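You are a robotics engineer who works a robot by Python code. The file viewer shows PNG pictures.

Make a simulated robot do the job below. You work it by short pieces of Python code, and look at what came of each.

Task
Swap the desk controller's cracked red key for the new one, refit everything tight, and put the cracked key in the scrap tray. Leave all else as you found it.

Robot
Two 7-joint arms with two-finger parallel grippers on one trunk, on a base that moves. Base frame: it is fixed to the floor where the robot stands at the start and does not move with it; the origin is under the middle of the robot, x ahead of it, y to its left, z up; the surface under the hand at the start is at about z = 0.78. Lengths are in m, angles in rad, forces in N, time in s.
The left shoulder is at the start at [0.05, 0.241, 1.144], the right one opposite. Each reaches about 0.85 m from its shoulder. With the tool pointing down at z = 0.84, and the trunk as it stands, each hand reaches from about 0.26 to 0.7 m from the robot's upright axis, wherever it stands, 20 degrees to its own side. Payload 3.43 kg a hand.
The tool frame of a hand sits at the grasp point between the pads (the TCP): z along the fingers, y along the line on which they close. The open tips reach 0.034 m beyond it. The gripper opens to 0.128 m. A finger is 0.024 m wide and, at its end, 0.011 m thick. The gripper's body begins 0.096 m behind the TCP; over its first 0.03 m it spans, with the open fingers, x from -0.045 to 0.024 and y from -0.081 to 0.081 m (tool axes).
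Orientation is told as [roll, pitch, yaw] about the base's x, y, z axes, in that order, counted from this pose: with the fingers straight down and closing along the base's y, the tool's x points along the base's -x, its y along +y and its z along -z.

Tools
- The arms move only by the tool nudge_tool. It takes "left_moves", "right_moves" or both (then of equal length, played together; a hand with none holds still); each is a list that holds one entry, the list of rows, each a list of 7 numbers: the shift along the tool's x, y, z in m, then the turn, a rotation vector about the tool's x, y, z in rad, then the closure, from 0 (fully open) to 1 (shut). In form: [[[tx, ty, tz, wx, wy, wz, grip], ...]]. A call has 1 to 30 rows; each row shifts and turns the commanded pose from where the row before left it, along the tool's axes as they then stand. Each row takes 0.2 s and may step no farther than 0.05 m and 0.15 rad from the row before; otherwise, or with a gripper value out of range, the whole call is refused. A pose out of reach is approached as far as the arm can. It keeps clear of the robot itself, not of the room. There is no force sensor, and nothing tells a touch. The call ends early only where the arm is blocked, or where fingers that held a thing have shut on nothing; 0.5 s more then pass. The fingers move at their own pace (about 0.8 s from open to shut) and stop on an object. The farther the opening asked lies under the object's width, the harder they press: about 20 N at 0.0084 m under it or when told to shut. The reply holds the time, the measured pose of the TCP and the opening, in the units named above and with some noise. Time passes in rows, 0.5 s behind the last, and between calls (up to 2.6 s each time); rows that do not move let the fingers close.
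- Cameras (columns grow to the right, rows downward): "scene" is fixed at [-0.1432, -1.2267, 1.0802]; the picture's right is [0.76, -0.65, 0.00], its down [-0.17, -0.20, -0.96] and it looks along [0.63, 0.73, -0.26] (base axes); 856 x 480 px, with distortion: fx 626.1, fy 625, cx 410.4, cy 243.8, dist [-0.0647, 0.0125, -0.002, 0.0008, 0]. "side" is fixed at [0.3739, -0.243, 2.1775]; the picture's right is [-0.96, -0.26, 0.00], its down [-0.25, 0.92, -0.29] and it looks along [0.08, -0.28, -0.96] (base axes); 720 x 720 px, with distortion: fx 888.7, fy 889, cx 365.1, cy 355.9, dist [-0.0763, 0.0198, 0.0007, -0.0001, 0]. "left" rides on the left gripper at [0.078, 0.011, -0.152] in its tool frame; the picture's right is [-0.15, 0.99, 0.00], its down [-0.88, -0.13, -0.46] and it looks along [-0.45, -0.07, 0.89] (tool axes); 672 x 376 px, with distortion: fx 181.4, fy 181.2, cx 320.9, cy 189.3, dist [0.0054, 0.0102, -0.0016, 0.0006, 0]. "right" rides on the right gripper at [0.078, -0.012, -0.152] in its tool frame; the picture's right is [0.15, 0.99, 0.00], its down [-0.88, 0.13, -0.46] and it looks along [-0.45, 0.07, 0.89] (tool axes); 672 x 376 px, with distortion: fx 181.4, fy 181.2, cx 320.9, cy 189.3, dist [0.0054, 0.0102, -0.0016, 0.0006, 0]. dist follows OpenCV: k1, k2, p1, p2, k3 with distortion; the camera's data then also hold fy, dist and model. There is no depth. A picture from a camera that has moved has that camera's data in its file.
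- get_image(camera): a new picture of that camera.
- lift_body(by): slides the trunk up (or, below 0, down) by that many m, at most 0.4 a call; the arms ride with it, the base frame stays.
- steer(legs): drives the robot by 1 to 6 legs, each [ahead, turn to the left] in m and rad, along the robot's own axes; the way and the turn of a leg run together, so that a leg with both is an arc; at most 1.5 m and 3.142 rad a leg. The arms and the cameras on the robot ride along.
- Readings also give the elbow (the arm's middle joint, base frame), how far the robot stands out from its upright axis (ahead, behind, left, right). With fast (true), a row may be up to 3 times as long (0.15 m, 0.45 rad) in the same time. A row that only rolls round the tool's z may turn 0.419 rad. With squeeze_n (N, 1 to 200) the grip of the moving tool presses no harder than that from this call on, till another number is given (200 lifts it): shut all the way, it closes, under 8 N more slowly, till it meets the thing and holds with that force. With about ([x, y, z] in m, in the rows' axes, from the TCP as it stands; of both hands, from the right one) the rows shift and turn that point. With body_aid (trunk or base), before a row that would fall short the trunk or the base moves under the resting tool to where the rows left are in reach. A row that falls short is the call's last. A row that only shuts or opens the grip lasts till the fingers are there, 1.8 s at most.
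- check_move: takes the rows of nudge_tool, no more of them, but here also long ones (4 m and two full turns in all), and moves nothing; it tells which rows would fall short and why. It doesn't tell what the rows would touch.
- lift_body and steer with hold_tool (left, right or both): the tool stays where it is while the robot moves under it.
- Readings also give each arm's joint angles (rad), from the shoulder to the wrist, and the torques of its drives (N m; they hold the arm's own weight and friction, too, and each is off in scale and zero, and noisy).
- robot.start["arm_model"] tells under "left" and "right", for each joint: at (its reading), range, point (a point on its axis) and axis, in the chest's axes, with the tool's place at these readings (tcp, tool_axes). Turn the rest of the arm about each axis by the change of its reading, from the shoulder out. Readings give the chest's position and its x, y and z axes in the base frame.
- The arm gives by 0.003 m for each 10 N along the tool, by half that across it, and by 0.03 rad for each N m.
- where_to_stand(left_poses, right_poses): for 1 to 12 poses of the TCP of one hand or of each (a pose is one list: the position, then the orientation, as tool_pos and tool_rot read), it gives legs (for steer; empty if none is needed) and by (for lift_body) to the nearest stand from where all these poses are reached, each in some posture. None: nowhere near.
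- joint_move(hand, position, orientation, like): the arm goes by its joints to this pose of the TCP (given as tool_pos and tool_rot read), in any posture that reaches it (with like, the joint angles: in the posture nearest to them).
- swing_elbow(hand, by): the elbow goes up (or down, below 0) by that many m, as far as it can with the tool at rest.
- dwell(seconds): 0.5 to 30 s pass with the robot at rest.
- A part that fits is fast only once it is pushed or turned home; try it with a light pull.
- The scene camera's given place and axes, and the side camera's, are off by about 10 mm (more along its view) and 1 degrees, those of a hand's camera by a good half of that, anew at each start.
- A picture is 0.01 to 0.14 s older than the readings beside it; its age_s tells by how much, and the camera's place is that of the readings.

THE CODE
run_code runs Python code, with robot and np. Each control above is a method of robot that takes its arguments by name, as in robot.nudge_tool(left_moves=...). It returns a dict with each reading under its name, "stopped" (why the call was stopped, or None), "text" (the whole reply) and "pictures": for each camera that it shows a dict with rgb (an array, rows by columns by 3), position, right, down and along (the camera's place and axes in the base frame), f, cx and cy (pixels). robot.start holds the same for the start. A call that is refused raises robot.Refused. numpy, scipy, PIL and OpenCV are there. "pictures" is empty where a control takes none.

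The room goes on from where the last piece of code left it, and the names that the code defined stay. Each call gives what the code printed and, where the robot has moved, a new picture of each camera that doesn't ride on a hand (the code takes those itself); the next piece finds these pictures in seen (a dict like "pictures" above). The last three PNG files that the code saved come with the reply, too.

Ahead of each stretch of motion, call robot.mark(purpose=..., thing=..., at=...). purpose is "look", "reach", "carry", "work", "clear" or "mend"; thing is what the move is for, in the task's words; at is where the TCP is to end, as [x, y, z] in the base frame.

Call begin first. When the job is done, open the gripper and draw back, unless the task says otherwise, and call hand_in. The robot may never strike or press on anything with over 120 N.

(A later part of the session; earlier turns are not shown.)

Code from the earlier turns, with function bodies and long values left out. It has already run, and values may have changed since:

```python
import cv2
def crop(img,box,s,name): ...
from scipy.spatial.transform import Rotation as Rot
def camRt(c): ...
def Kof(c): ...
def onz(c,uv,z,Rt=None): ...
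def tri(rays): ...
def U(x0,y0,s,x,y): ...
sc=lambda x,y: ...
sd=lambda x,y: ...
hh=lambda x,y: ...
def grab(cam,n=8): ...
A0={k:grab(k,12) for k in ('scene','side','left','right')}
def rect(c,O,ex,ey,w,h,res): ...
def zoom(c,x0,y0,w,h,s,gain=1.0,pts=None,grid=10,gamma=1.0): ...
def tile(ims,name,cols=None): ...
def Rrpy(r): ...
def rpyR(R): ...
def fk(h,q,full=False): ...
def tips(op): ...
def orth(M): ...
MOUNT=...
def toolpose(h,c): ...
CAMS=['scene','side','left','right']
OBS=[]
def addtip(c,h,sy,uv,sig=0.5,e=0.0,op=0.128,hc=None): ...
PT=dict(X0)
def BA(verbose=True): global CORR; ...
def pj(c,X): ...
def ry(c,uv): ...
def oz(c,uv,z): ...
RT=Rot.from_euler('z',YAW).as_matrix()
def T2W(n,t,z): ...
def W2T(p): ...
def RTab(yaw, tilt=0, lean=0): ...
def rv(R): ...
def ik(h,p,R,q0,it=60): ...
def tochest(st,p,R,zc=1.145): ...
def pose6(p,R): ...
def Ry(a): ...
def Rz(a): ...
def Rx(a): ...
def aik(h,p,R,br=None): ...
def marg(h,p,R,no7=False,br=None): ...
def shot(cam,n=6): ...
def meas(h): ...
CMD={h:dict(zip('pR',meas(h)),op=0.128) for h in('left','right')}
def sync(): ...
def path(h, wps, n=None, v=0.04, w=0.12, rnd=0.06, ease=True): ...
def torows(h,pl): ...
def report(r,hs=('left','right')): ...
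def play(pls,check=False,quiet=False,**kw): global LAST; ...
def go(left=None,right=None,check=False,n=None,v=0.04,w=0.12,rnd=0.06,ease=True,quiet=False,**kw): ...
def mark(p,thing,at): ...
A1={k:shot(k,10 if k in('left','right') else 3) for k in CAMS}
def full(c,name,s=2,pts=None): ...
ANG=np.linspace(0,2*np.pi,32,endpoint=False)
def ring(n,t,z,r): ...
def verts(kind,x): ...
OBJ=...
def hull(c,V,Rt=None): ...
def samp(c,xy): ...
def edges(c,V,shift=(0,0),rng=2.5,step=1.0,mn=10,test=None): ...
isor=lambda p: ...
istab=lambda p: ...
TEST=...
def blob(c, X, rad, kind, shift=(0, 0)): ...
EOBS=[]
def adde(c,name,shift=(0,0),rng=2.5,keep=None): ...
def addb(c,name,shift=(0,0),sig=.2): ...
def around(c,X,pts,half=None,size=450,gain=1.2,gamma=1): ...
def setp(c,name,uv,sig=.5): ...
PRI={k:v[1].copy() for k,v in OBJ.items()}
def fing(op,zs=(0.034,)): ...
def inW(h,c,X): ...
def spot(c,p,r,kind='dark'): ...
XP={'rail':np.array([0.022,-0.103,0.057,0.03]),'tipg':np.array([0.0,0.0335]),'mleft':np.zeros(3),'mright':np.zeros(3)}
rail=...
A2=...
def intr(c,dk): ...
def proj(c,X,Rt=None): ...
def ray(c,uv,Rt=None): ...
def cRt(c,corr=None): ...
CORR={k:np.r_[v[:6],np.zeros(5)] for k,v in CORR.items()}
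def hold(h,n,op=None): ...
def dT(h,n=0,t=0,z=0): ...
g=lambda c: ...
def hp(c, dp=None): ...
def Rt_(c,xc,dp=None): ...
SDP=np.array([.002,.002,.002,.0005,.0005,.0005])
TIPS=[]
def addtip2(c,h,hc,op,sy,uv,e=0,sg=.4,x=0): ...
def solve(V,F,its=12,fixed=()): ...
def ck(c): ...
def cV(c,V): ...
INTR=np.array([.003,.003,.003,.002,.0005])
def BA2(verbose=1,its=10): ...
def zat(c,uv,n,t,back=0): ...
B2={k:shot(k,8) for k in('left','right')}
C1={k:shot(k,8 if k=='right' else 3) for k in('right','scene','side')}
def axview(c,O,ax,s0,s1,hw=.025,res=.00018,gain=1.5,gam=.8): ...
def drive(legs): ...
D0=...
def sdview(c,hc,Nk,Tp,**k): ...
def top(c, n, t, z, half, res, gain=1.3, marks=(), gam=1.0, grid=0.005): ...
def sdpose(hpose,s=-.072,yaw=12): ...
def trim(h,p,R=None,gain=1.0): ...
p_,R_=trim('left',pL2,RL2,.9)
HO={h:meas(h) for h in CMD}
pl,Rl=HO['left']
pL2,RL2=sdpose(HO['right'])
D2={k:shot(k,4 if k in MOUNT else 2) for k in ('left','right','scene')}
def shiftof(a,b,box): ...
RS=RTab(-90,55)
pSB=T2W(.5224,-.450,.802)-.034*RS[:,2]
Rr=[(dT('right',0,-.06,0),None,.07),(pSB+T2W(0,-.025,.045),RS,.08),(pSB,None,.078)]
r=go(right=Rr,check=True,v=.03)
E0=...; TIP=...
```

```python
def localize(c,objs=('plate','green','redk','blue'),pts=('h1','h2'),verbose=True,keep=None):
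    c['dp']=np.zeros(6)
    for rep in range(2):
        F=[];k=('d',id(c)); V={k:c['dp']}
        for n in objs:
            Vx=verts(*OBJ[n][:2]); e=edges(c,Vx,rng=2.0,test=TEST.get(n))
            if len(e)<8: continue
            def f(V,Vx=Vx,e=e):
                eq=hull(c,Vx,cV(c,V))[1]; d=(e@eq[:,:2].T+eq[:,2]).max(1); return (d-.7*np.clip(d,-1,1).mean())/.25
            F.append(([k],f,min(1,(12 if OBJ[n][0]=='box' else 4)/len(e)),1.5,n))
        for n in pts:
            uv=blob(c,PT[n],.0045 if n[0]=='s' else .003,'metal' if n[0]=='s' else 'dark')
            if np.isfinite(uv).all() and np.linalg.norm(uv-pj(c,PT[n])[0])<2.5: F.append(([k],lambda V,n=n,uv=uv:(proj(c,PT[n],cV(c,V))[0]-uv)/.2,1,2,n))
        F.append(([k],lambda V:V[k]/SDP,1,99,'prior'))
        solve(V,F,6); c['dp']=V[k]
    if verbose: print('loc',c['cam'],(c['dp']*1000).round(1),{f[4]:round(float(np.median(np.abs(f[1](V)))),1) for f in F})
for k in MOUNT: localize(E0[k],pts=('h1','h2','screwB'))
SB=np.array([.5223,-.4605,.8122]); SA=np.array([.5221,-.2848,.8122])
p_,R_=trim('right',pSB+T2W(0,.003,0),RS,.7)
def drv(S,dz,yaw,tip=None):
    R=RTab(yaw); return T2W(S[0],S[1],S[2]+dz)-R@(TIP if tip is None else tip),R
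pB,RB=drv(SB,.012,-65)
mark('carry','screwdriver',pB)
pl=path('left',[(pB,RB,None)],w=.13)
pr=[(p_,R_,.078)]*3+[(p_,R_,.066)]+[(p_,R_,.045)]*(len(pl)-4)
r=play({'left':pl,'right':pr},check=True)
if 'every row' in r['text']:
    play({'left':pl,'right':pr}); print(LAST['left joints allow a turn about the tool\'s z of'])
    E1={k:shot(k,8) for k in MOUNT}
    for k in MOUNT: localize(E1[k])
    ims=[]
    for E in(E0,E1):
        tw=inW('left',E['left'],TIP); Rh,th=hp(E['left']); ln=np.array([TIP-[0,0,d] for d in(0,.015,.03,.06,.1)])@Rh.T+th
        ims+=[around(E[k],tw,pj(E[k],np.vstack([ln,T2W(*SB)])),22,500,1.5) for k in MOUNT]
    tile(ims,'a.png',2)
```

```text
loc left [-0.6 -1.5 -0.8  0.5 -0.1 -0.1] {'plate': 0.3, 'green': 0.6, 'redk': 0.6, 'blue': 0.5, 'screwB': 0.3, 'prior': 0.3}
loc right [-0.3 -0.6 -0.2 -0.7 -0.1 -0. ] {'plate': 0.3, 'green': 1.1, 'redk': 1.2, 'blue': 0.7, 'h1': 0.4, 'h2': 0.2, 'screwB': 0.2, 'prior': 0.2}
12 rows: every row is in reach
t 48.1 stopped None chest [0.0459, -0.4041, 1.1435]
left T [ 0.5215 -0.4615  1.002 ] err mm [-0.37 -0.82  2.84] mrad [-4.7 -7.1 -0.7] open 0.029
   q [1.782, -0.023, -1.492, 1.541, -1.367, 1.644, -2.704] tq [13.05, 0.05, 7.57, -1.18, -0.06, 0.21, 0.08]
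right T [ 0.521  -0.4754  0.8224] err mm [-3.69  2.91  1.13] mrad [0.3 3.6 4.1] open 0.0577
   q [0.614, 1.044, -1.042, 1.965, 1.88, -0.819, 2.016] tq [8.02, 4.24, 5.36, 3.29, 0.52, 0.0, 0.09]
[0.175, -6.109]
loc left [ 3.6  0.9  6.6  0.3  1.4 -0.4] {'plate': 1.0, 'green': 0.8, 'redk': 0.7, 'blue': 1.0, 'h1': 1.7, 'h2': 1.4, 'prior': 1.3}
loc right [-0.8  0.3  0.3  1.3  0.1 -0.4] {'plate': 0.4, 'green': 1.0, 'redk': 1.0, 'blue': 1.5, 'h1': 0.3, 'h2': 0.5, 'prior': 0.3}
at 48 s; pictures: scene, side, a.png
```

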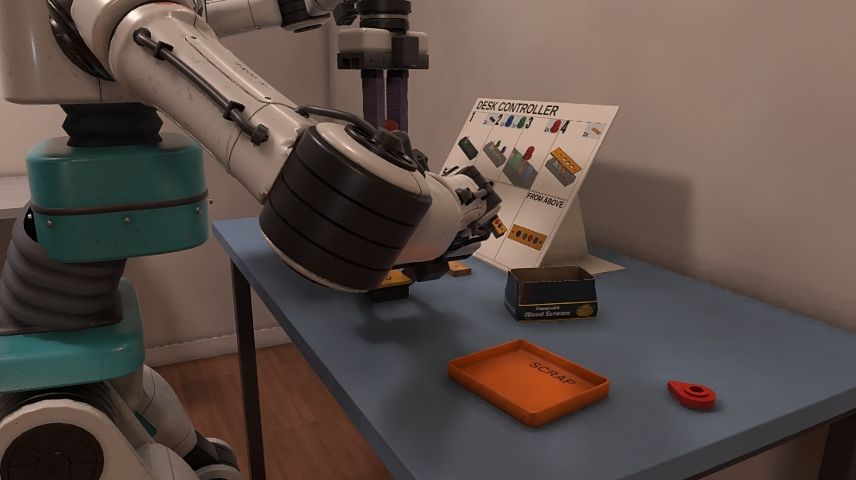

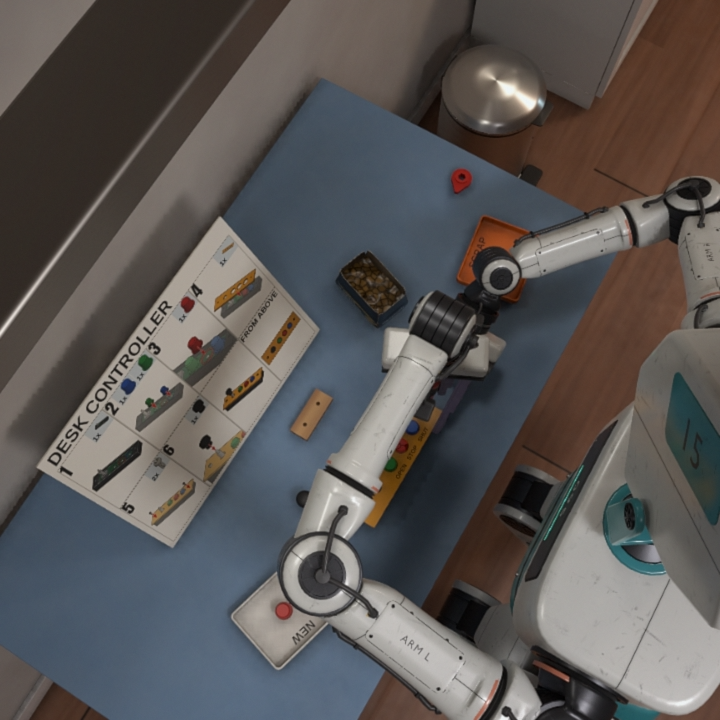

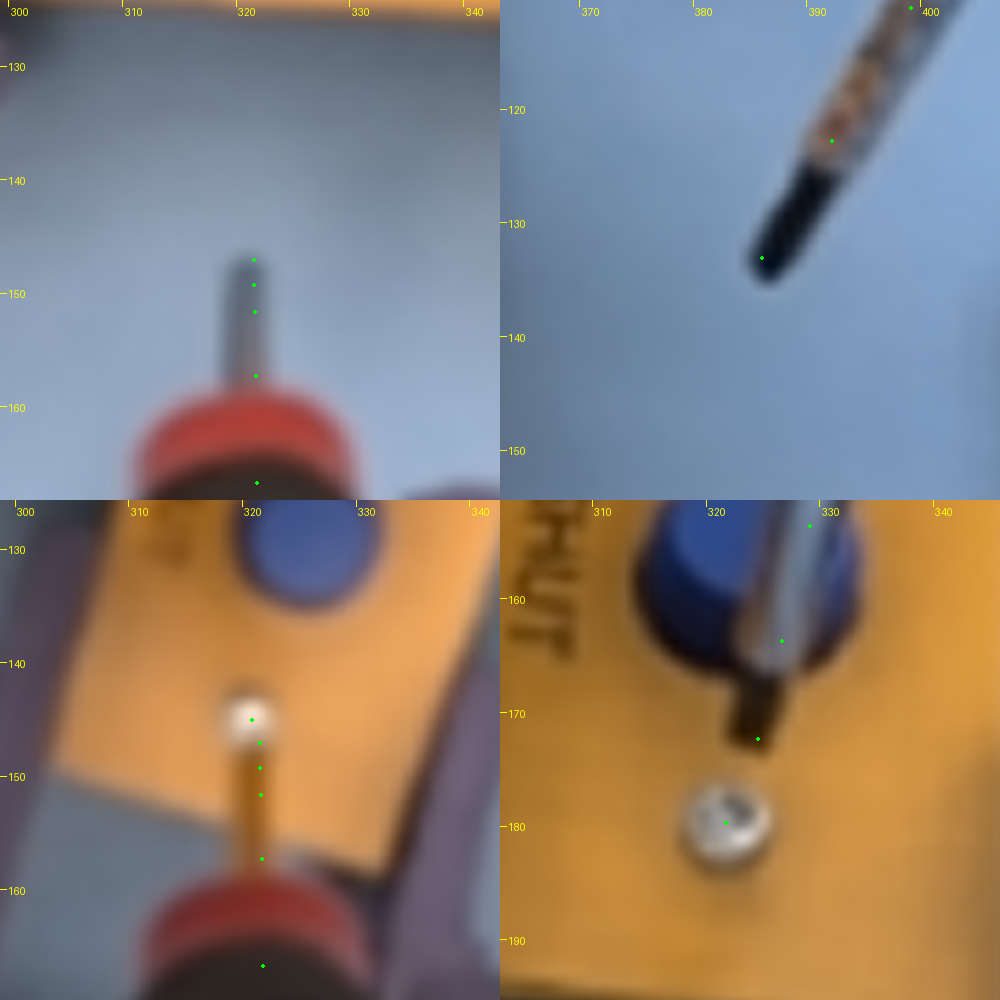

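```python
TIP=np.array([-.0006,-.0007,.1755])
# controller model in its own frame (origin: plate centre), pose = (n,t,yaw)
ZP=.8088
CM={'plate':('box',[0,0,ZP,0,.058,.2122,.0034]),'green':('cyl',[0,.010,.8188,.0113,.010,.0024]),'redk':('cyl',[0,-.024,.8188,.0113,.010,.0024]),'blue':('cyl',[0,-.058,.8188,.0113,.010,.0024])}
CV={k:W2T(verts(v[0],np.array(v[1],float))) for k,v in CM.items()}
CP={'sA':np.array([0,.0879,.8118]),'sB':np.array([0,-.0879,.8118]),'pin':np.array([0,.052,.838]),'red':np.array([0,-.024,.8188])}
CT=np.array([.5223,-.3726,0.0])
def c2w(X,ct=None): ct=CT if ct is None else ct; return (X@Rz(ct[2]).T+[ct[0],ct[1],0])@RT.T
def est(E,objs=('plate','green','redk','blue'),scr=(),verbose=True,sct=(.002,.002,.02),extra=None,V0=None):
    global CT
    V={('d',id(c)):np.zeros(6) for c in E.values() if c['cam'] in MOUNT}; V['ct']=CT.copy(); ct0=CT.copy(); V.update(V0 or {})
    for rep in range(2):
        F=[(['ct'],lambda V:(V['ct']-ct0)/sct,1,99,'ct')]
        for c in E.values():
            k=('d',id(c))
            if k in V: c['dp']=V[k]; F.append(([k],lambda V,k=k:V[k]/(SDP*[.7,.7,.7,1,1,1]),1,99,'prior'))
            for n in objs:
                e=edges(c,c2w(CV[n],V['ct']),rng=2.5 if rep==0 else 1.5,test=TEST.get(n))
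                if len(e)<12: continue
                def f(V,n=n,e=e,c=c):
                    eq=hull(c,c2w(CV[n],V['ct']),cV(c,V))[1]; d=(e@eq[:,:2].T+eq[:,2]).max(1); return (d-.7*np.clip(d,-1,1).mean())/.25
                F.append(([k,'ct'],f,min(1,(12 if n in('plate','base') else 3)/len(e))*(1 if k in V else .3),1.5,c['cam'][0]+n))
            for n in ('h1','h2')+tuple(scr):
                X=(lambda V,n=n:c2w(CP[n],V['ct'])) if n in CP else (lambda V,n=n:PT[n])
                if n in SKIP: continue
                uv=blob(c,X(V),.0045 if n[0]=='s' else .003,'metal' if n[0]=='s' else 'dark')
                if not np.isfinite(uv).all() or np.linalg.norm(uv-pj(c,X(V))[0])>2: continue
                if n[0]=='h':
                    ring_=samp(c,pj(c,PT[n]+.007*np.c_[np.cos(ANG),np.sin(ANG),0*ANG]))
                    if not (ring_[:,0]>1.2*ring_[:,2]).all(): continue
                F.append(([k,'ct'],lambda V,X=X,uv=uv,c=c:(proj(c,X(V),cV(c,V))[0]-uv)/.2,1,2,c['cam'][0]+n))
        if extra: F+=extra(V)
        solve(V,F,6)
    for c in E.values():
        if ('d',id(c)) in V: c['dp']=V['d',id(c)]
    CT=V['ct']
    if verbose:
        print('CT',CT,{c['cam']:(c['dp']*1000).round(1) for c in E.values() if 'dp' in c})
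        if verbose>1: print({f[4]:round(float(np.median(np.abs(f[1](V)))),1) for f in F})
    return V
SKIP=set()
def tipw(E): R,t=hp(E['left']); return R@TIP+t
def tipview(E,S,half=16,size=400,cams=('left','right'),dots=True):
    R,t=hp(E['left']); ln=np.array([TIP-[0,0,d] for d in(0,.015,.03)])@R.T+t
    return [around(E[k],[S],pj(E[k],np.vstack([ln,S])) if dots else None,half,size,1.5) for k in cams if k in E]
est(E0,scr=('sB',),verbose=2); i0=tipview(E0,tipw(E0))
est(E1,verbose=2); print(W2T(tipw(E1)),W2T(c2w(CP['sB'])),W2T(inW('left',E1['left'],TIP)))
tile(i0+tipview(E1,c2w(CP['sB'])),'a.png'); full(E1['left'],'b.png')
```

```text
CT [ 0.5226 -0.3727 -0.0006] {'left': array([-0.4, -0.9, -0.1,  0.6, -0.1, -0.1]), 'right': array([-0.2, -0.2,  0.3, -0.6, -0.2,  0. ])}
{'ct': 0.0, 'prior': 0.2, 'lplate': 0.4, 'lgreen': 1.0, 'lredk': 0.7, 'lblue': 0.6, 'lsB': 0.5, 'rplate': 0.3, 'rgreen': 0.9, 'rredk': 0.8, 'rblue': 1.1, 'rh1': 0.4, 'rh2': 0.2, 'rsB': 0.2, 'splate': 1.4, 'sh2': 0.3}
CT [ 0.5222 -0.3725 -0.0096] {'left': array([ 2.5,  0.6,  3.7, -0.3,  1.7, -0.1]), 'right': array([-0.4, -0.4, -1.9,  0.4, -0.1, -0. ])}
{'ct': 0.2, 'prior': 0.3, 'lplate': 0.6, 'lgreen': 0.9, 'lredk': 0.8, 'lblue': 0.6, 'lh1': 1.7, 'lh2': 1.5, 'rplate': 0.6, 'rgreen': 0.8, 'rredk': 0.9, 'rblue': 1.3, 'rh1': 0.4, 'rh2': 0.2}
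[ 0.5219 -0.461   0.8264] [ 0.5213 -0.4604  0.8118] [[ 0.5223 -0.4632  0.8265]]
at 48 s; pictures: a.png, b.png
```

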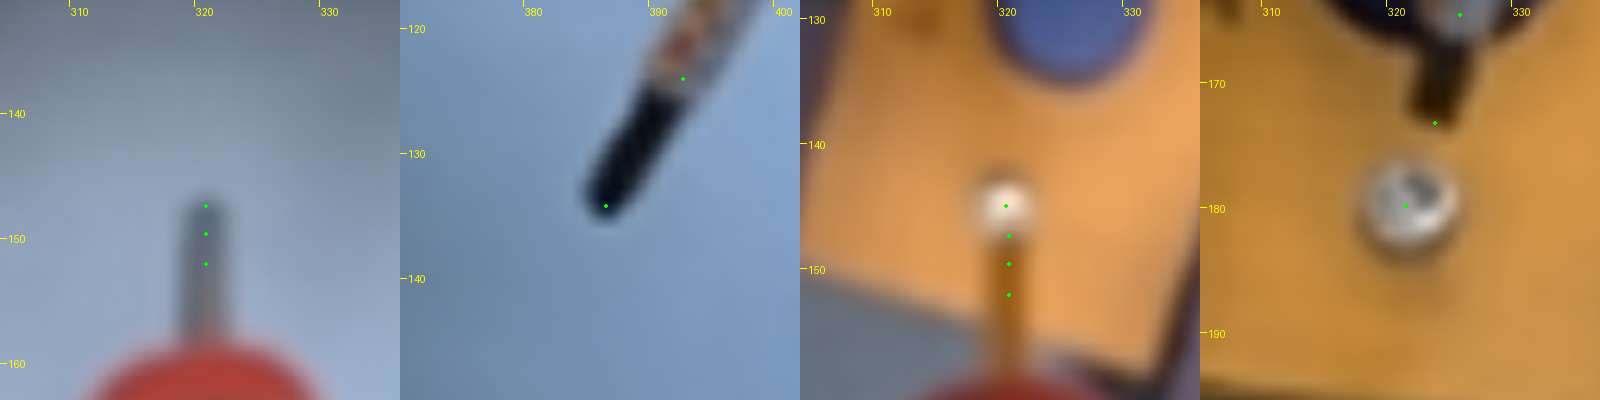

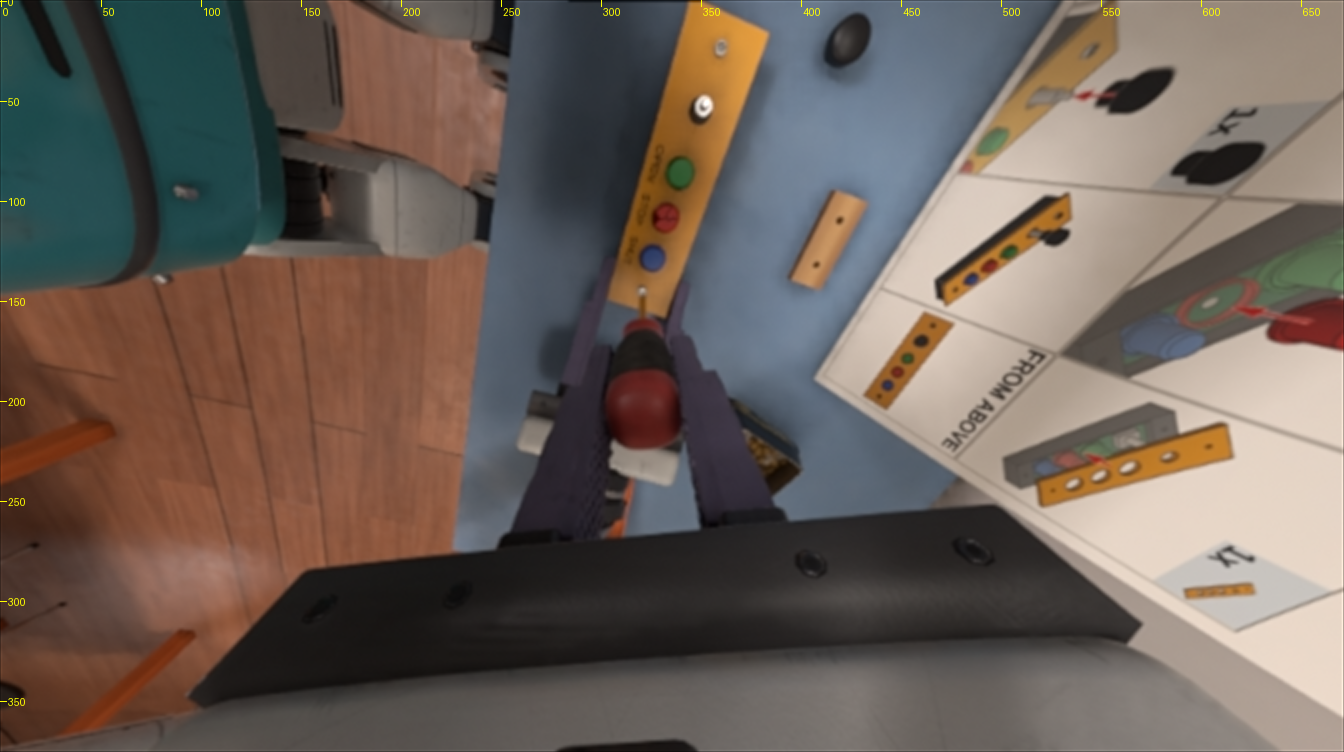

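```python
XF2=[];XV={'tip':TIP.copy()};XPICS=[]
def BA2(verbose=1,its=8):
    names=sorted({o[1] for o in OBS}); on=sorted({o[1] for o in EOBS})
    for n in names:
        if n not in PT: PT[n]=tri([ry(o[0],o[2]) for o in OBS if o[1]==n])[0]
    for n in on: PRI.setdefault(n,OBJ[n][1].copy())
    pics={id(o[0]):o[0] for o in OBS+EOBS+TIPS+[(t[1],) for t in TIPS]+[(c,) for c in XPICS] if o[0]['cam'] in MOUNT}
    V={('c',k):CORR[k] for k in CAMS}; V.update({('p',n):PT[n] for n in names}); V.update({('o',n):OBJ[n][1].astype(float) for n in on}); V.update({('x',n):XP[n] for n in XP}); V.update({('d',i):c.get('dp',np.zeros(6)) for i,c in pics.items()}); V.update(XV)
    F=list(XF2)
    for h in rail:
        def f(V,h=h):
            c=A1[h]; Rh,th=hp(c,V['d',id(c)]); v=V['x','rail']; return ((proj(c,np.array([[v[0],y,v[1]] for y in(-v[2],-v[3],v[3],v[2])])@Rh.T+th,cV(c,V))-np.array(rail[h]))/.3).ravel()
        F.append(([('c',h),('x','rail')],f,1,3,(h,'rail',.3)))
    for tp in TIPS:
        def f(V,tp=tp):
            c,hc,op,sy,uv,e,sg,x=tp; Rh,th=hp(hc,V['d',id(hc)]); v=V['x','tipg']; return (proj(c,Rh@np.array([x,sy*(op/2+e+v[0]),v[1]])+th,cV(c,V))[0]-uv)/sg
        F.append((ck(tp[0])+[('d',id(tp[1])),('x','tipg')],f,1,3,(tp[0]['cam'],'ftip'+tp[1]['cam'],tp[6])))
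    F.append(([('x','tipg')],lambda V:(V['x','tipg']-[0,.0338])/[.0004,.0004],1,99,None))
    for c,n,uv,sg in OBS: F.append((ck(c)+[('p',n)],lambda V,c=c,n=n,uv=uv,sg=sg:(proj(c,V['p',n],cV(c,V))[0]-uv)/sg,1.0,2.5,(c['cam'],n,sg)))
    for c,n,e in EOBS:
        def f(V,c=c,n=n,e=e):
            eq=hull(c,verts(OBJ[n][0],V['o',n]),cV(c,V))[1]; d=(e@eq[:,:2].T+eq[:,2]).max(1); return (d-.7*np.clip(d,-1,1).mean())/.25
        F.append((ck(c)+[('o',n)],f,min(1,(12 if OBJ[n][0]=='box' else 4)/len(e)),1.5,(c['cam'],n,.25)))
    for k in CAMS: F.append(([('c',k)],lambda V,k=k:V['c',k]/np.r_[np.array([.012,.012,.012,.008,.008,.015])*(1 if k in('scene','side') else .7),INTR],1,99,None))
    for n in on: F.append(([('o',n)],lambda V,n=n:(V['o',n]-PRI[n])/OBJ[n][2],1,99,None))
    for i,c in pics.items(): F.append(([('d',i)],lambda V,i=i,c=c:V['d',i]/SDP,1,99,None))
    C,cost=solve(V,F,its)
    for k in CAMS: CORR[k]=V['c',k]
    for n in names: PT[n]=V['p',n]
    for n in on: OBJ[n][1]=V['o',n]
    for n in XP: XP[n]=V['x',n]
    for n in XV: XV[n]=V[n]
    for i,c in pics.items(): c['dp']=V['d',i]
    if verbose:
        print('cost',cost)
        for k in CAMS: print(k,CORR[k])
        for n in ('h1','h2','screwA','screwB'): print(n,W2T(PT[n]),C['p',n])
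        print(OBJ['plate'][1],{k:(XV[k],C[k]) for k in XV})
        if verbose>1:
            for c in pics.values(): print(c['cam'],(c['dp']*1000).round(1))
        for ks,f,w,cs,tag in F:
            r=f(V)
            if tag and (np.median(np.abs(r))>1.5): print('res',tag,(r*tag[2]).round(2) if len(r)<=8 else np.median(np.abs(r))*tag[2])
def addepoch(E,name,objs=('plate','green','redk','blue'),holes={'left':('h1','h2'),'right':('h1','h2')}):
    est(E,objs,verbose=0); XV[name]=CT.copy()
    for k in MOUNT:
        c=E[k]; XPICS.append(c)
        for n in holes.get(k,()): addb(c,n)
        for n in objs:
            e=edges(c,c2w(CV[n]),rng=1.5,test=TEST.get(n))
            if len(e)<12: continue
            def f(V,n=n,e=e,c=c):
                eq=hull(c,c2w(CV[n]+[0,0,V['o','plate'][2]-ZP],V[name]),cV(c,V))[1]; d=(e@eq[:,:2].T+eq[:,2]).max(1); return (d-.7*np.clip(d,-1,1).mean())/.25
            XF2.append((ck(c)+[name,('o','plate')],f,min(1,(12 if n=='plate' else 3)/len(e)),1.5,(k,n,.25)))
def addtipobs(E,k,uv,dz,sg):
    c=E[k]; hc=E['left']
    def f(V):
        R,t=hp(hc,V['d',id(hc)]); return (proj(c,R@(V['tip']-[0,0,dz])+t,cV(c,V))[0]-uv)/np.array(sg)
    XF2.append((ck(c)+[('d',id(hc)),'tip'],f,1,3,(k,'sdtip',1)))
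addepoch(E0,'ctE0',holes={'right':('h1','h2')}); addepoch(E1,'ctE1')
addtipobs(E0,'left',(320.75,147.7),0,(.15,.6))
addtipobs(E0,'right',(386.8,133.3),.0028,(.25,.3))
addtipobs(E1,'right',(323.75,171.9),.0028,(.2,.4))
setp(E1['left'],'cardR',(406.5,188),.7);setp(E0['right'],'cardR',(501,249),.7);setp(A1['right'],'cardR',(416.5,224.5),.7);setp(A0['side'],'cardR',U(30,200,3.5,1014,453),.7);setp(A2['right'],'cardR',(512,322),1.5);setp(A0['left'],'cardR',(82,223.3),.8)
SDP=np.array([.0012,.0012,.0012,.0005,.0005,.0005])
BA2(2)
```

```text
cost 317.39489270893387
scene [ 0.0057  0.0024  0.0026  0.0084 -0.0018 -0.0092 -0.0004 -0.0007 -0.0001  0.0001 -0.0001]
side [ 0.0085 -0.0048 -0.0061 -0.0031  0.0028  0.0034  0.0005 -0.      0.0012 -0.0002 -0.0001]
left [ 0.0011  0.0059 -0.0098 -0.0007 -0.0045  0.0075 -0.0001  0.0009 -0.0003  0.0001 -0.0003]
right [ 0.0018  0.0008  0.0055 -0.0009  0.0034 -0.0103  0.0003 -0.0022  0.001   0.0002  0.    ]
h1 [ 0.672  -0.3532  0.7901] [0.0004 0.0003 0.0005]
h2 [ 0.672  -0.3932  0.79  ] [0.0003 0.0003 0.0005]
screwA [ 0.5222 -0.2852  0.8122] [0.0003 0.0003 0.0005]
screwB [ 0.5223 -0.4609  0.8121] [0.0003 0.0003 0.0005]
[ 0.5225 -0.373   0.8092 -0.0006  0.058   0.2123  0.0033] {'tip': (array([ 0.0003, -0.0012,  0.1763]), array([0.0004, 0.0003, 0.0007])), 'ctE0': (array([ 0.5225, -0.3729,  0.0006]), array([0.0003, 0.0004, 0.0018])), 'ctE1': (array([ 0.5219, -0.3727, -0.0097]), array([0.0003, 0.0003, 0.0019]))}
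left [ 1.3 -0.4 -0.1 -0.   0.3 -0.4]
right [-0.2 -0.3  0.1  0.4 -0.2 -0.4]
left [-0.1  0.6 -0.2 -0.4 -0.3 -0.4]
right [ 1.1 -0.6  0.   0.1  0.3  1. ]
left [ 0.   0.1 -0.3  0.2 -1.  -0.3]
right [-0.3  0.2  0.3 -0.6  0.2 -0.3]
left [-0.7 -0.1  0.8  0.1 -1.1 -0. ]
left [-0.2  0.3 -0.7 -0.7 -0.4  0.4]
left [-0.6  0.1 -1.2 -0.3  0.9  0.2]
right [-0.1  0.3 -0.4  0.8  0.6  0.3]
left [-0.8 -0.4 -0.4  0.3 -0.5 -0. ]
right [-0.1  0.2  0.  -0.1 -0.1  0.1]
right [-0.1  0.2  0.5 -0.7 -0.   0. ]
left [ 1.5  0.4  2.8 -0.2  1.5 -0.1]
right [-0.3 -0.2 -1.7  0.3 -0.1  0.1]
left [-0.2 -0.9 -0.3  0.8 -0.  -0.1]
res ('left', 'blue', 0.25) 0.46257565382316507
at 48 s; pictures: none, as the robot has not moved
```

```python
TIP=XV['tip'].copy(); dz=OBJ['plate'][1][2]-ZP; ZP+=dz
for k in CV: CV[k]=CV[k]+[0,0,dz]
for k in CP: CP[k]=CP[k]+[0,0,dz]
SDP=np.array([.002,.002,.002,.0008,.0008,.0006])
def look(n=6,cams=('left','right'),**k):
    E={c:shot(c,n if c in MOUNT else 1) for c in cams}; est({c:E[c] for c in cams if c in MOUNT},**k); return E
def rel(E,S):
    d=W2T(tipw(E)-S)*1000; R,_=hp(E['left']); print('tip - target mm',d.round(2),'axis mrad',(W2T(R[:,2])*1000)[:2].round(1)); return d/1000
est(E1); d=rel(E1,c2w(CP['sB']))
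mark('reach','screw',dT('left',-d[0],-d[1],.003-d[2]))
go(left=[(dT('left',-d[0],-d[1],.0035-d[2]),None,None)],n=3)
E2=look(); d=rel(E2,c2w(CP['sB'])); tile(tipview(E2,c2w(CP['sB']))+tipview(E2,c2w(CP['sB']),dots=False),'a.png')
```

```text
CT [ 0.5219 -0.3725 -0.0096] {'left': array([ 0.9,  0.5,  2.9, -0.2,  1.9, -0.2]), 'right': array([-0.4,  0. , -2.1,  0.2, -0. ,  0.1])}
tip - target mm [ 0.18 -0.13 13.33] axis mrad [ 6.6 -3.8]
t 49.0 stopped None chest [0.0459, -0.4041, 1.1436]
left T [ 0.521  -0.4627  0.9928] err mm [-0.65 -2.13  3.38] mrad [-3.6 -7.1  1.9] open 0.029
   q [1.768, -0.023, -1.504, 1.546, -1.381, 1.63, -2.7] tq [13.38, 0.56, 7.02, -0.56, -0.17, 0.06, 0.14]
CT [ 0.5217 -0.3734 -0.0052] {'left': array([ 0.6, -0. ,  0.2,  0.3,  0.9,  0.2]), 'right': array([-0.2, -0.8, -0.4,  0.3, -0.5, -0. ])}
tip - target mm [ 0.16 -1.24  4.46] axis mrad [ 7.1 -2.9]
at 49 s; pictures: scene, side, a.png
```

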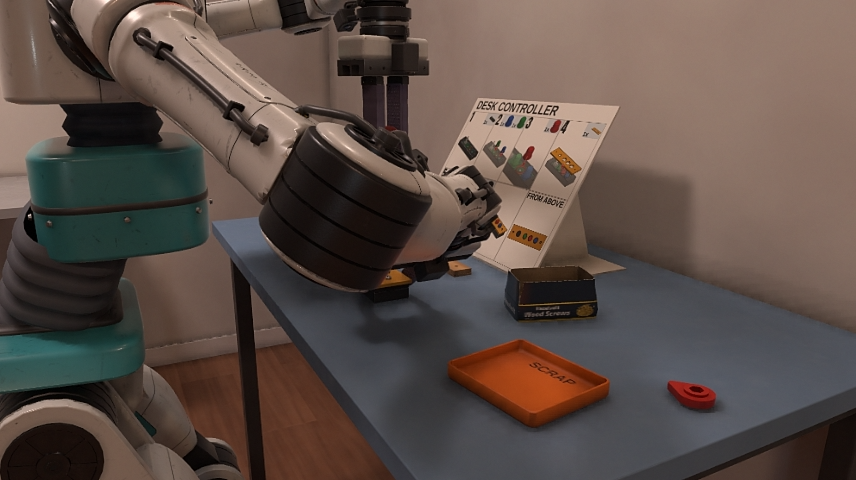

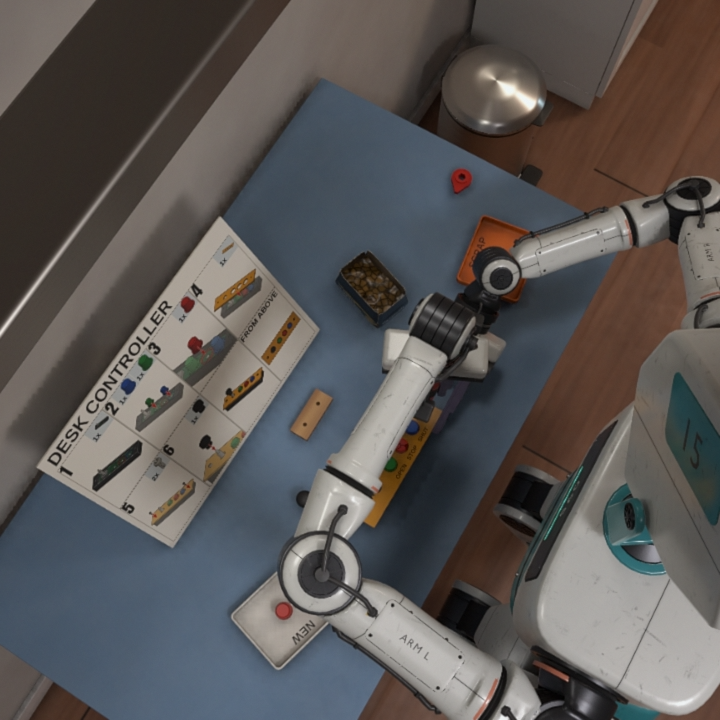

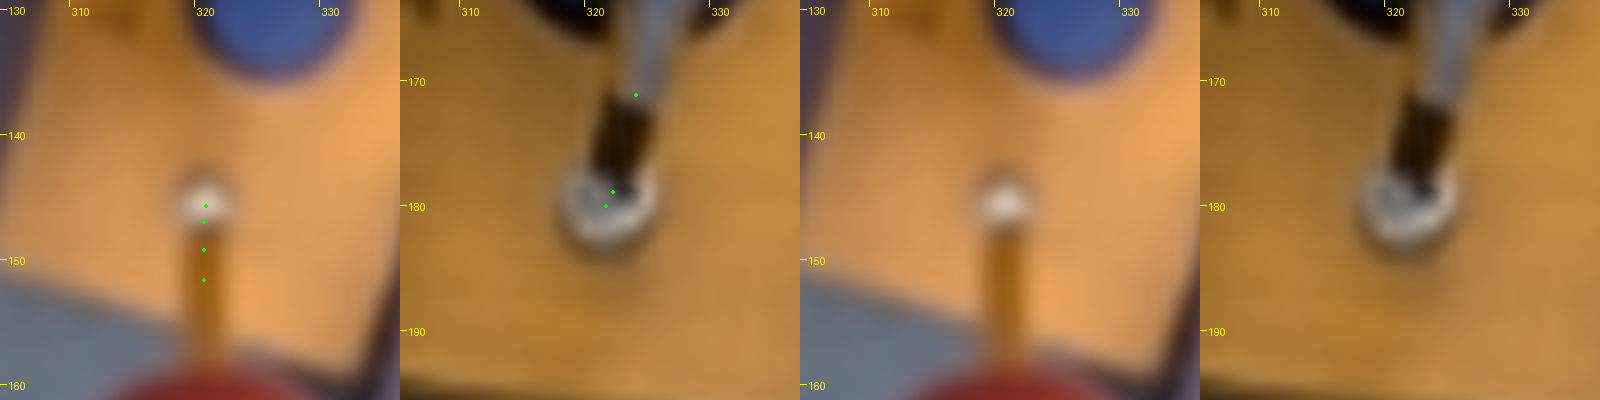

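```python
for box in[(400,120,455,190),(305,70,360,110),(295,185,352,205),(305,15,385,70)]:
    print(shiftof(E1['right'],E2['right'],box))
for E in(E1,E2):
    R,t=hp(E['right'],np.zeros(6)); print(W2T(t),W2T(rv(R@CMD['right']['R'].T))*1000)
    est(E,verbose=2)
print(pj(E1['right'],PT['h1']),pj(E2['right'],PT['h1']))
ims=[]
for E in (E1,E2):
  for k in MOUNT:
    c=E[k]; ims.append(around(c,[PT['h1'],PT['h2']],np.vstack([pj(c,[PT['h1'],PT['h2']])]),None,400))
tile(ims,'a.png')
```

```text
(1.0, array([ 0.0099, -0.0312], dtype=float32))
(0.679, array([-0.6084,  3.5001], dtype=float32))
(0.9989, array([-0.0099, -0.0525], dtype=float32))
(0.9311, array([-6.0817, 26.7875], dtype=float32))
[ 0.521  -0.4754  0.8224] [0.3153 3.5832 4.0753]
CT [ 0.5218 -0.3726 -0.0096] {'left': array([ 0.9,  0.5,  3. , -0.2,  1.8, -0.2]), 'right': array([-0.4, -0. , -2. ,  0.2, -0.1,  0.1])}
{'ct': 0.2, 'prior': 0.3, 'lplate': 0.5, 'lgreen': 0.8, 'lredk': 1.2, 'lblue': 0.9, 'lh1': 0.8, 'lh2': 0.5, 'rplate': 0.6, 'rgreen': 0.9, 'rredk': 1.1, 'rblue': 1.4, 'rh1': 0.3, 'rh2': 0.2}
[ 0.521  -0.4753  0.8224] [0.3593 3.5896 4.0754]
CT [ 0.5217 -0.3734 -0.0052] {'left': array([ 0.6, -0. ,  0.2,  0.3,  0.9,  0.2]), 'right': array([-0.2, -0.8, -0.4,  0.3, -0.5, -0. ])}
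{'ct': 0.2, 'prior': 0.3, 'lplate': 0.3, 'lgreen': 1.0, 'lredk': 0.7, 'lblue': 0.8, 'lh1': 0.1, 'lh2': 0.0, 'rplate': 0.2, 'rgreen': 1.1, 'rredk': 0.9, 'rblue': 1.4, 'rh1': 0.5, 'rh2': 0.1}
[[422.8842 139.4273]] [[422.9278 139.3227]]
at 49 s; pictures: a.png
```

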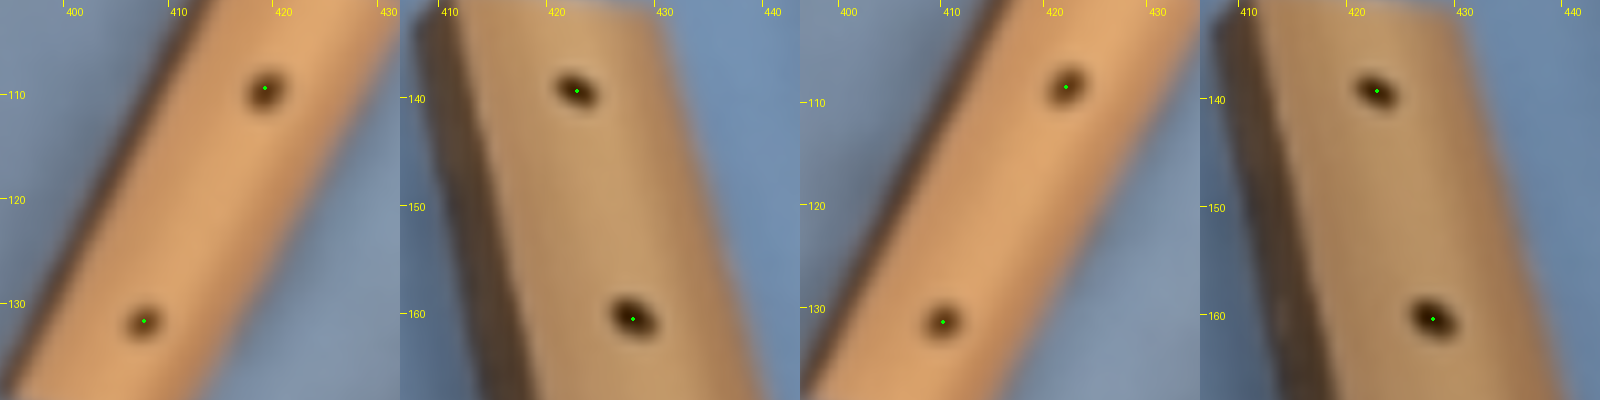

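```python
E2b=look(); d=rel(E2b,c2w(CP['sB']))
for E in(E2,E2b):
    R,t=hp(E['left'],np.zeros(6)); print(W2T(t),W2T(rv(R@CMD['left']['R'].T))*1000,E['left']['age_s'])
print(shiftof(E2['left'],E2b['left'],(390,90,440,150)))
```

```text
CT [ 0.5217 -0.3734 -0.0051] {'left': array([ 0.6, -0. ,  0.2,  0.3,  0.9,  0.2]), 'right': array([-0.2, -0.8, -0.3,  0.3, -0.6, -0. ])}
tip - target mm [ 0.15 -1.25  4.49] axis mrad [ 7.1 -2.9]
[ 0.521  -0.4627  0.9928] [-3.5561 -7.0969  1.8941] 0.106
[ 0.521  -0.4627  0.9928] [-3.5561 -7.0969  1.8941] 0.106
(1.0, array([ 0.0075, -0.0029], dtype=float32))
at 49 s; pictures: none, as the robot has not moved
```

```python
mark('work','screw',dT('left',0,.001,-.008))
go(left=[(dT('left',0,.001,-.002),None,None),(dT('left',0,.001,-.008),None,None)],n=4,rnd=0)
E3=look(); d=rel(E3,c2w(CP['sB'])); tile(tipview(E3,c2w(CP['sB']))+tipview(E3,c2w(CP['sB']),dots=False),'a.png')
```

```text
t 50.0 stopped None chest [0.0456, -0.4041, 1.1437]
left T [ 0.5209 -0.4598  0.9859] err mm [-0.79 -0.23  4.53] mrad [-3.5 -9.   3.5] open 0.029
   q [1.758, -0.017, -1.513, 1.56, -1.391, 1.62, -2.695] tq [11.09, -0.2, 5.4, -0.6, -0.06, 0.13, 0.06]
CT [ 0.5218 -0.3733 -0.005 ] {'left': array([-0.2, -0.1, -0.2,  0.2, -0.6,  0.4]), 'right': array([-0.1, -0.5, -0.5,  0.4, -0.3, -0.1])}
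tip - target mm [ 0.12 -0.18 -2.18] axis mrad [ 9.2 -3.8]
at 50 s; pictures: scene, side, a.png
```

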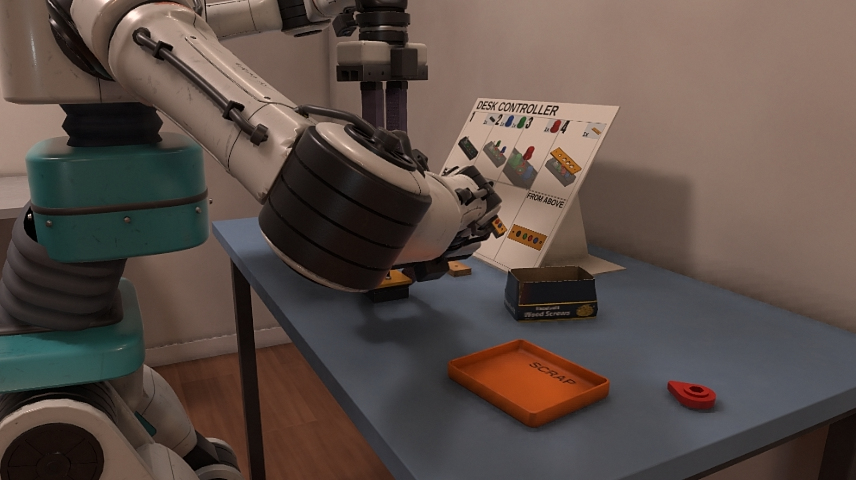

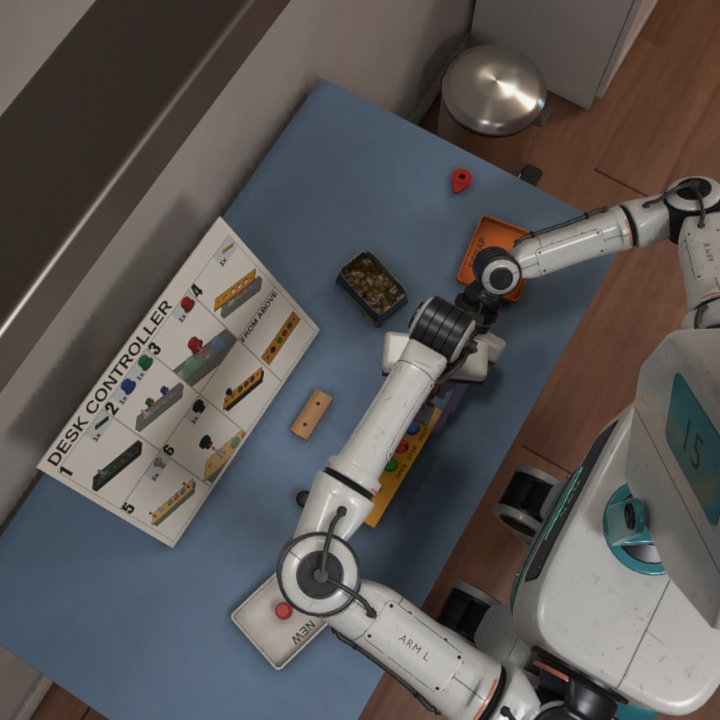

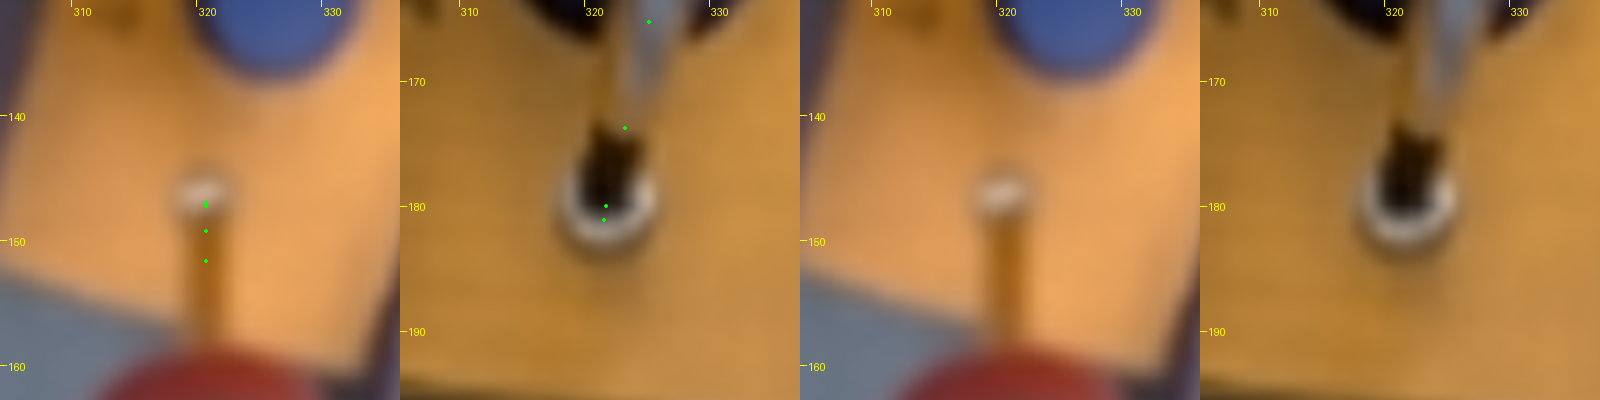

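```python
def rollrows(deg,rate=.36):
    a=np.radians(deg); n=int(np.ceil(abs(a)/rate+1)); wt=np.ones(n)
    if n>=3: wt[0]=wt[-1]=.5
    return [[0,0,0,0,0,float(-a*w/wt.sum())] for w in wt]   # +deg = anticlockwise from above
def zrows(dz,n=1): return [[0,0,float(-dz/n),0,0,0]]*n    # +dz = up
def spin(rows,quiet=False):
    global LAST
    ab=np.array([TIP[0],TIP[1],0]); g=float(1-CMD['left']['op']/.128)
    r=robot.nudge_tool(left_moves=[[list(x)+[g] for x in rows]],about=[float(x) for x in ab]); LAST=r
    R=CMD['left']['R']; q=CMD['left']['p']+R@ab
    for x in rows: q=q+R@np.array(x[:3]); R=R@Rot.from_rotvec(x[3:6]).as_matrix()
    CMD['left'].update(p=q-R@ab,R=R)
    if r['stopped']: print('!!!',r['text'])
    if not quiet: report(r,['left'])
    return r
spin(zrows(-.0015)+rollrows(120,.25))
E4=look(); d=rel(E4,c2w(CP['sB'])); tile(tipview(E4,c2w(CP['sB']))+tipview(E4,c2w(CP['sB']),dots=False),'a.png')
```

```text
t 52.6 stopped None chest [0.0457, -0.404, 1.1438]
left T [ 0.5191 -0.459   0.9865] err mm [-0.6  -0.19  6.58] mrad [-9.2 -4.8 -5.5] open 0.029
   q [1.868, -0.01, -1.628, 1.569, -1.279, 1.503, -0.632] tq [11.8, -0.27, 5.19, -0.95, 0.37, 0.15, 0.17]
CT [ 0.5215 -0.3731 -0.001 ] {'left': array([-0. , -0.6, -1.1,  1.1, -0.1,  0.1]), 'right': array([-0.2, -0.3,  0.3,  0.3, -0.5,  0.1])}
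tip - target mm [ 0.43 -0.78 -1.88] axis mrad [ 5.4 -9.2]
at 53 s; pictures: scene, side, a.png
```

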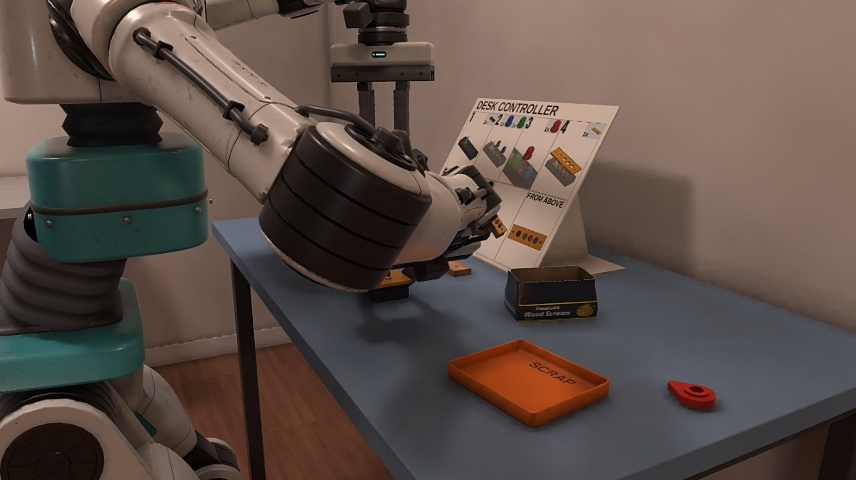

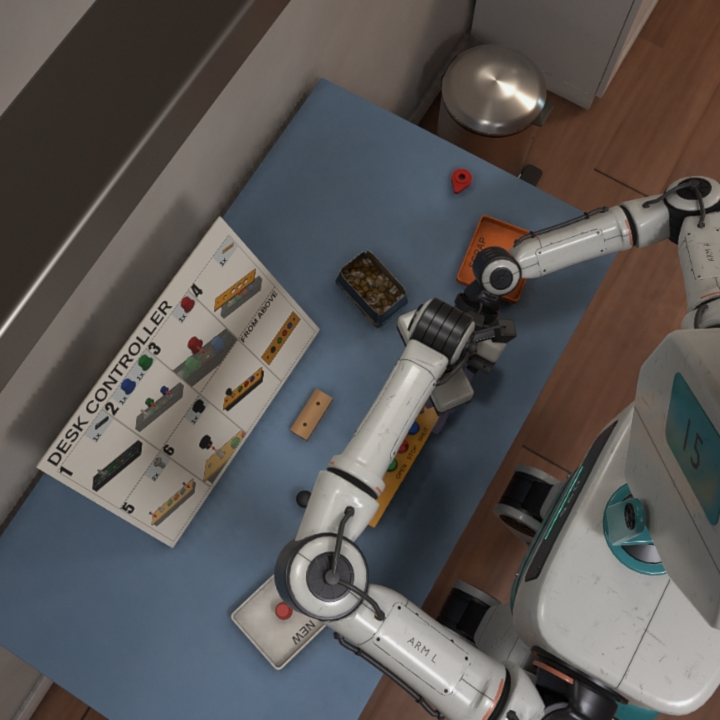

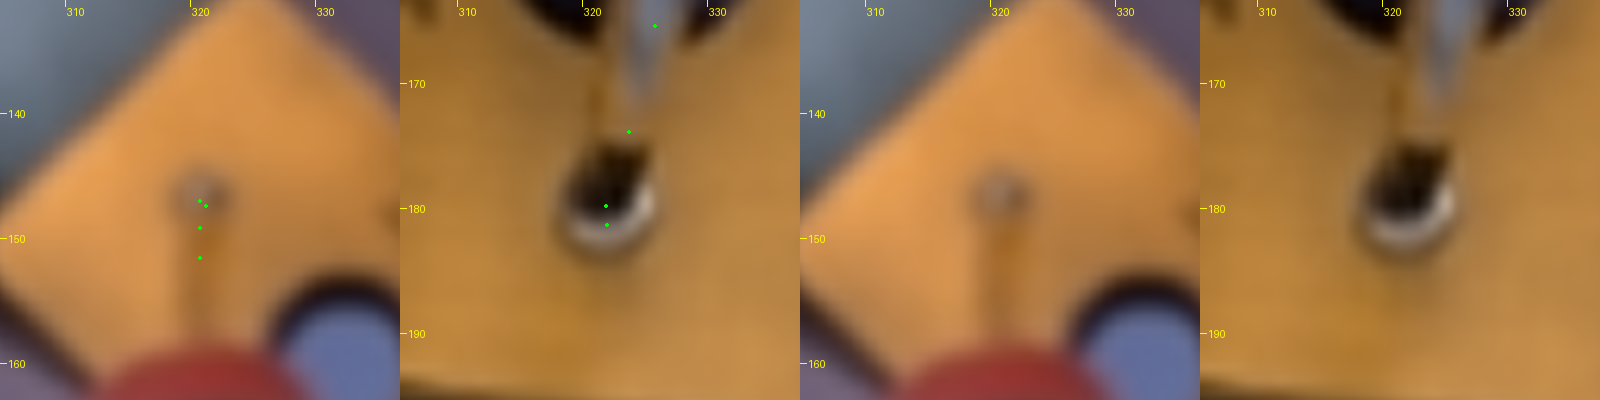

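```python
spin(rollrows(195))
E5=look(); d=rel(E5,c2w(CP['sB'])); tile(tipview(E5,c2w(CP['sB']))+tipview(E5,c2w(CP['sB']),dots=False),'a.png')
print('handle in hand',shiftof(E2['left'],E5['left'],(305,185,337,222)))
```

```text
t 55.2 stopped None chest [0.0456, -0.404, 1.1434]
left T [ 0.5205 -0.462   0.987 ] err mm [-0.93 -1.49  7.1 ] mrad [-8.  -8.3 -1.7] open 0.029
   q [2.239, -0.11, -2.009, 1.564, -0.841, 1.161, 2.576] tq [9.84, 1.47, 3.68, -2.21, -0.12, 0.05, 0.13]
CT [ 0.5213 -0.3735 -0.0029] {'left': array([ 0.4,  0.1, -0.4,  0.3,  1. , -0.2]), 'right': array([-0.1, -1.1,  0.3,  0.1, -0.8,  0.2])}
tip - target mm [ 0.22 -0.26 -1.74] axis mrad [ 8.2 -7.6]
handle in hand (0.7773, array([-0.8627, -0.448 ], dtype=float32))
at 55 s; pictures: scene, side, a.png
```

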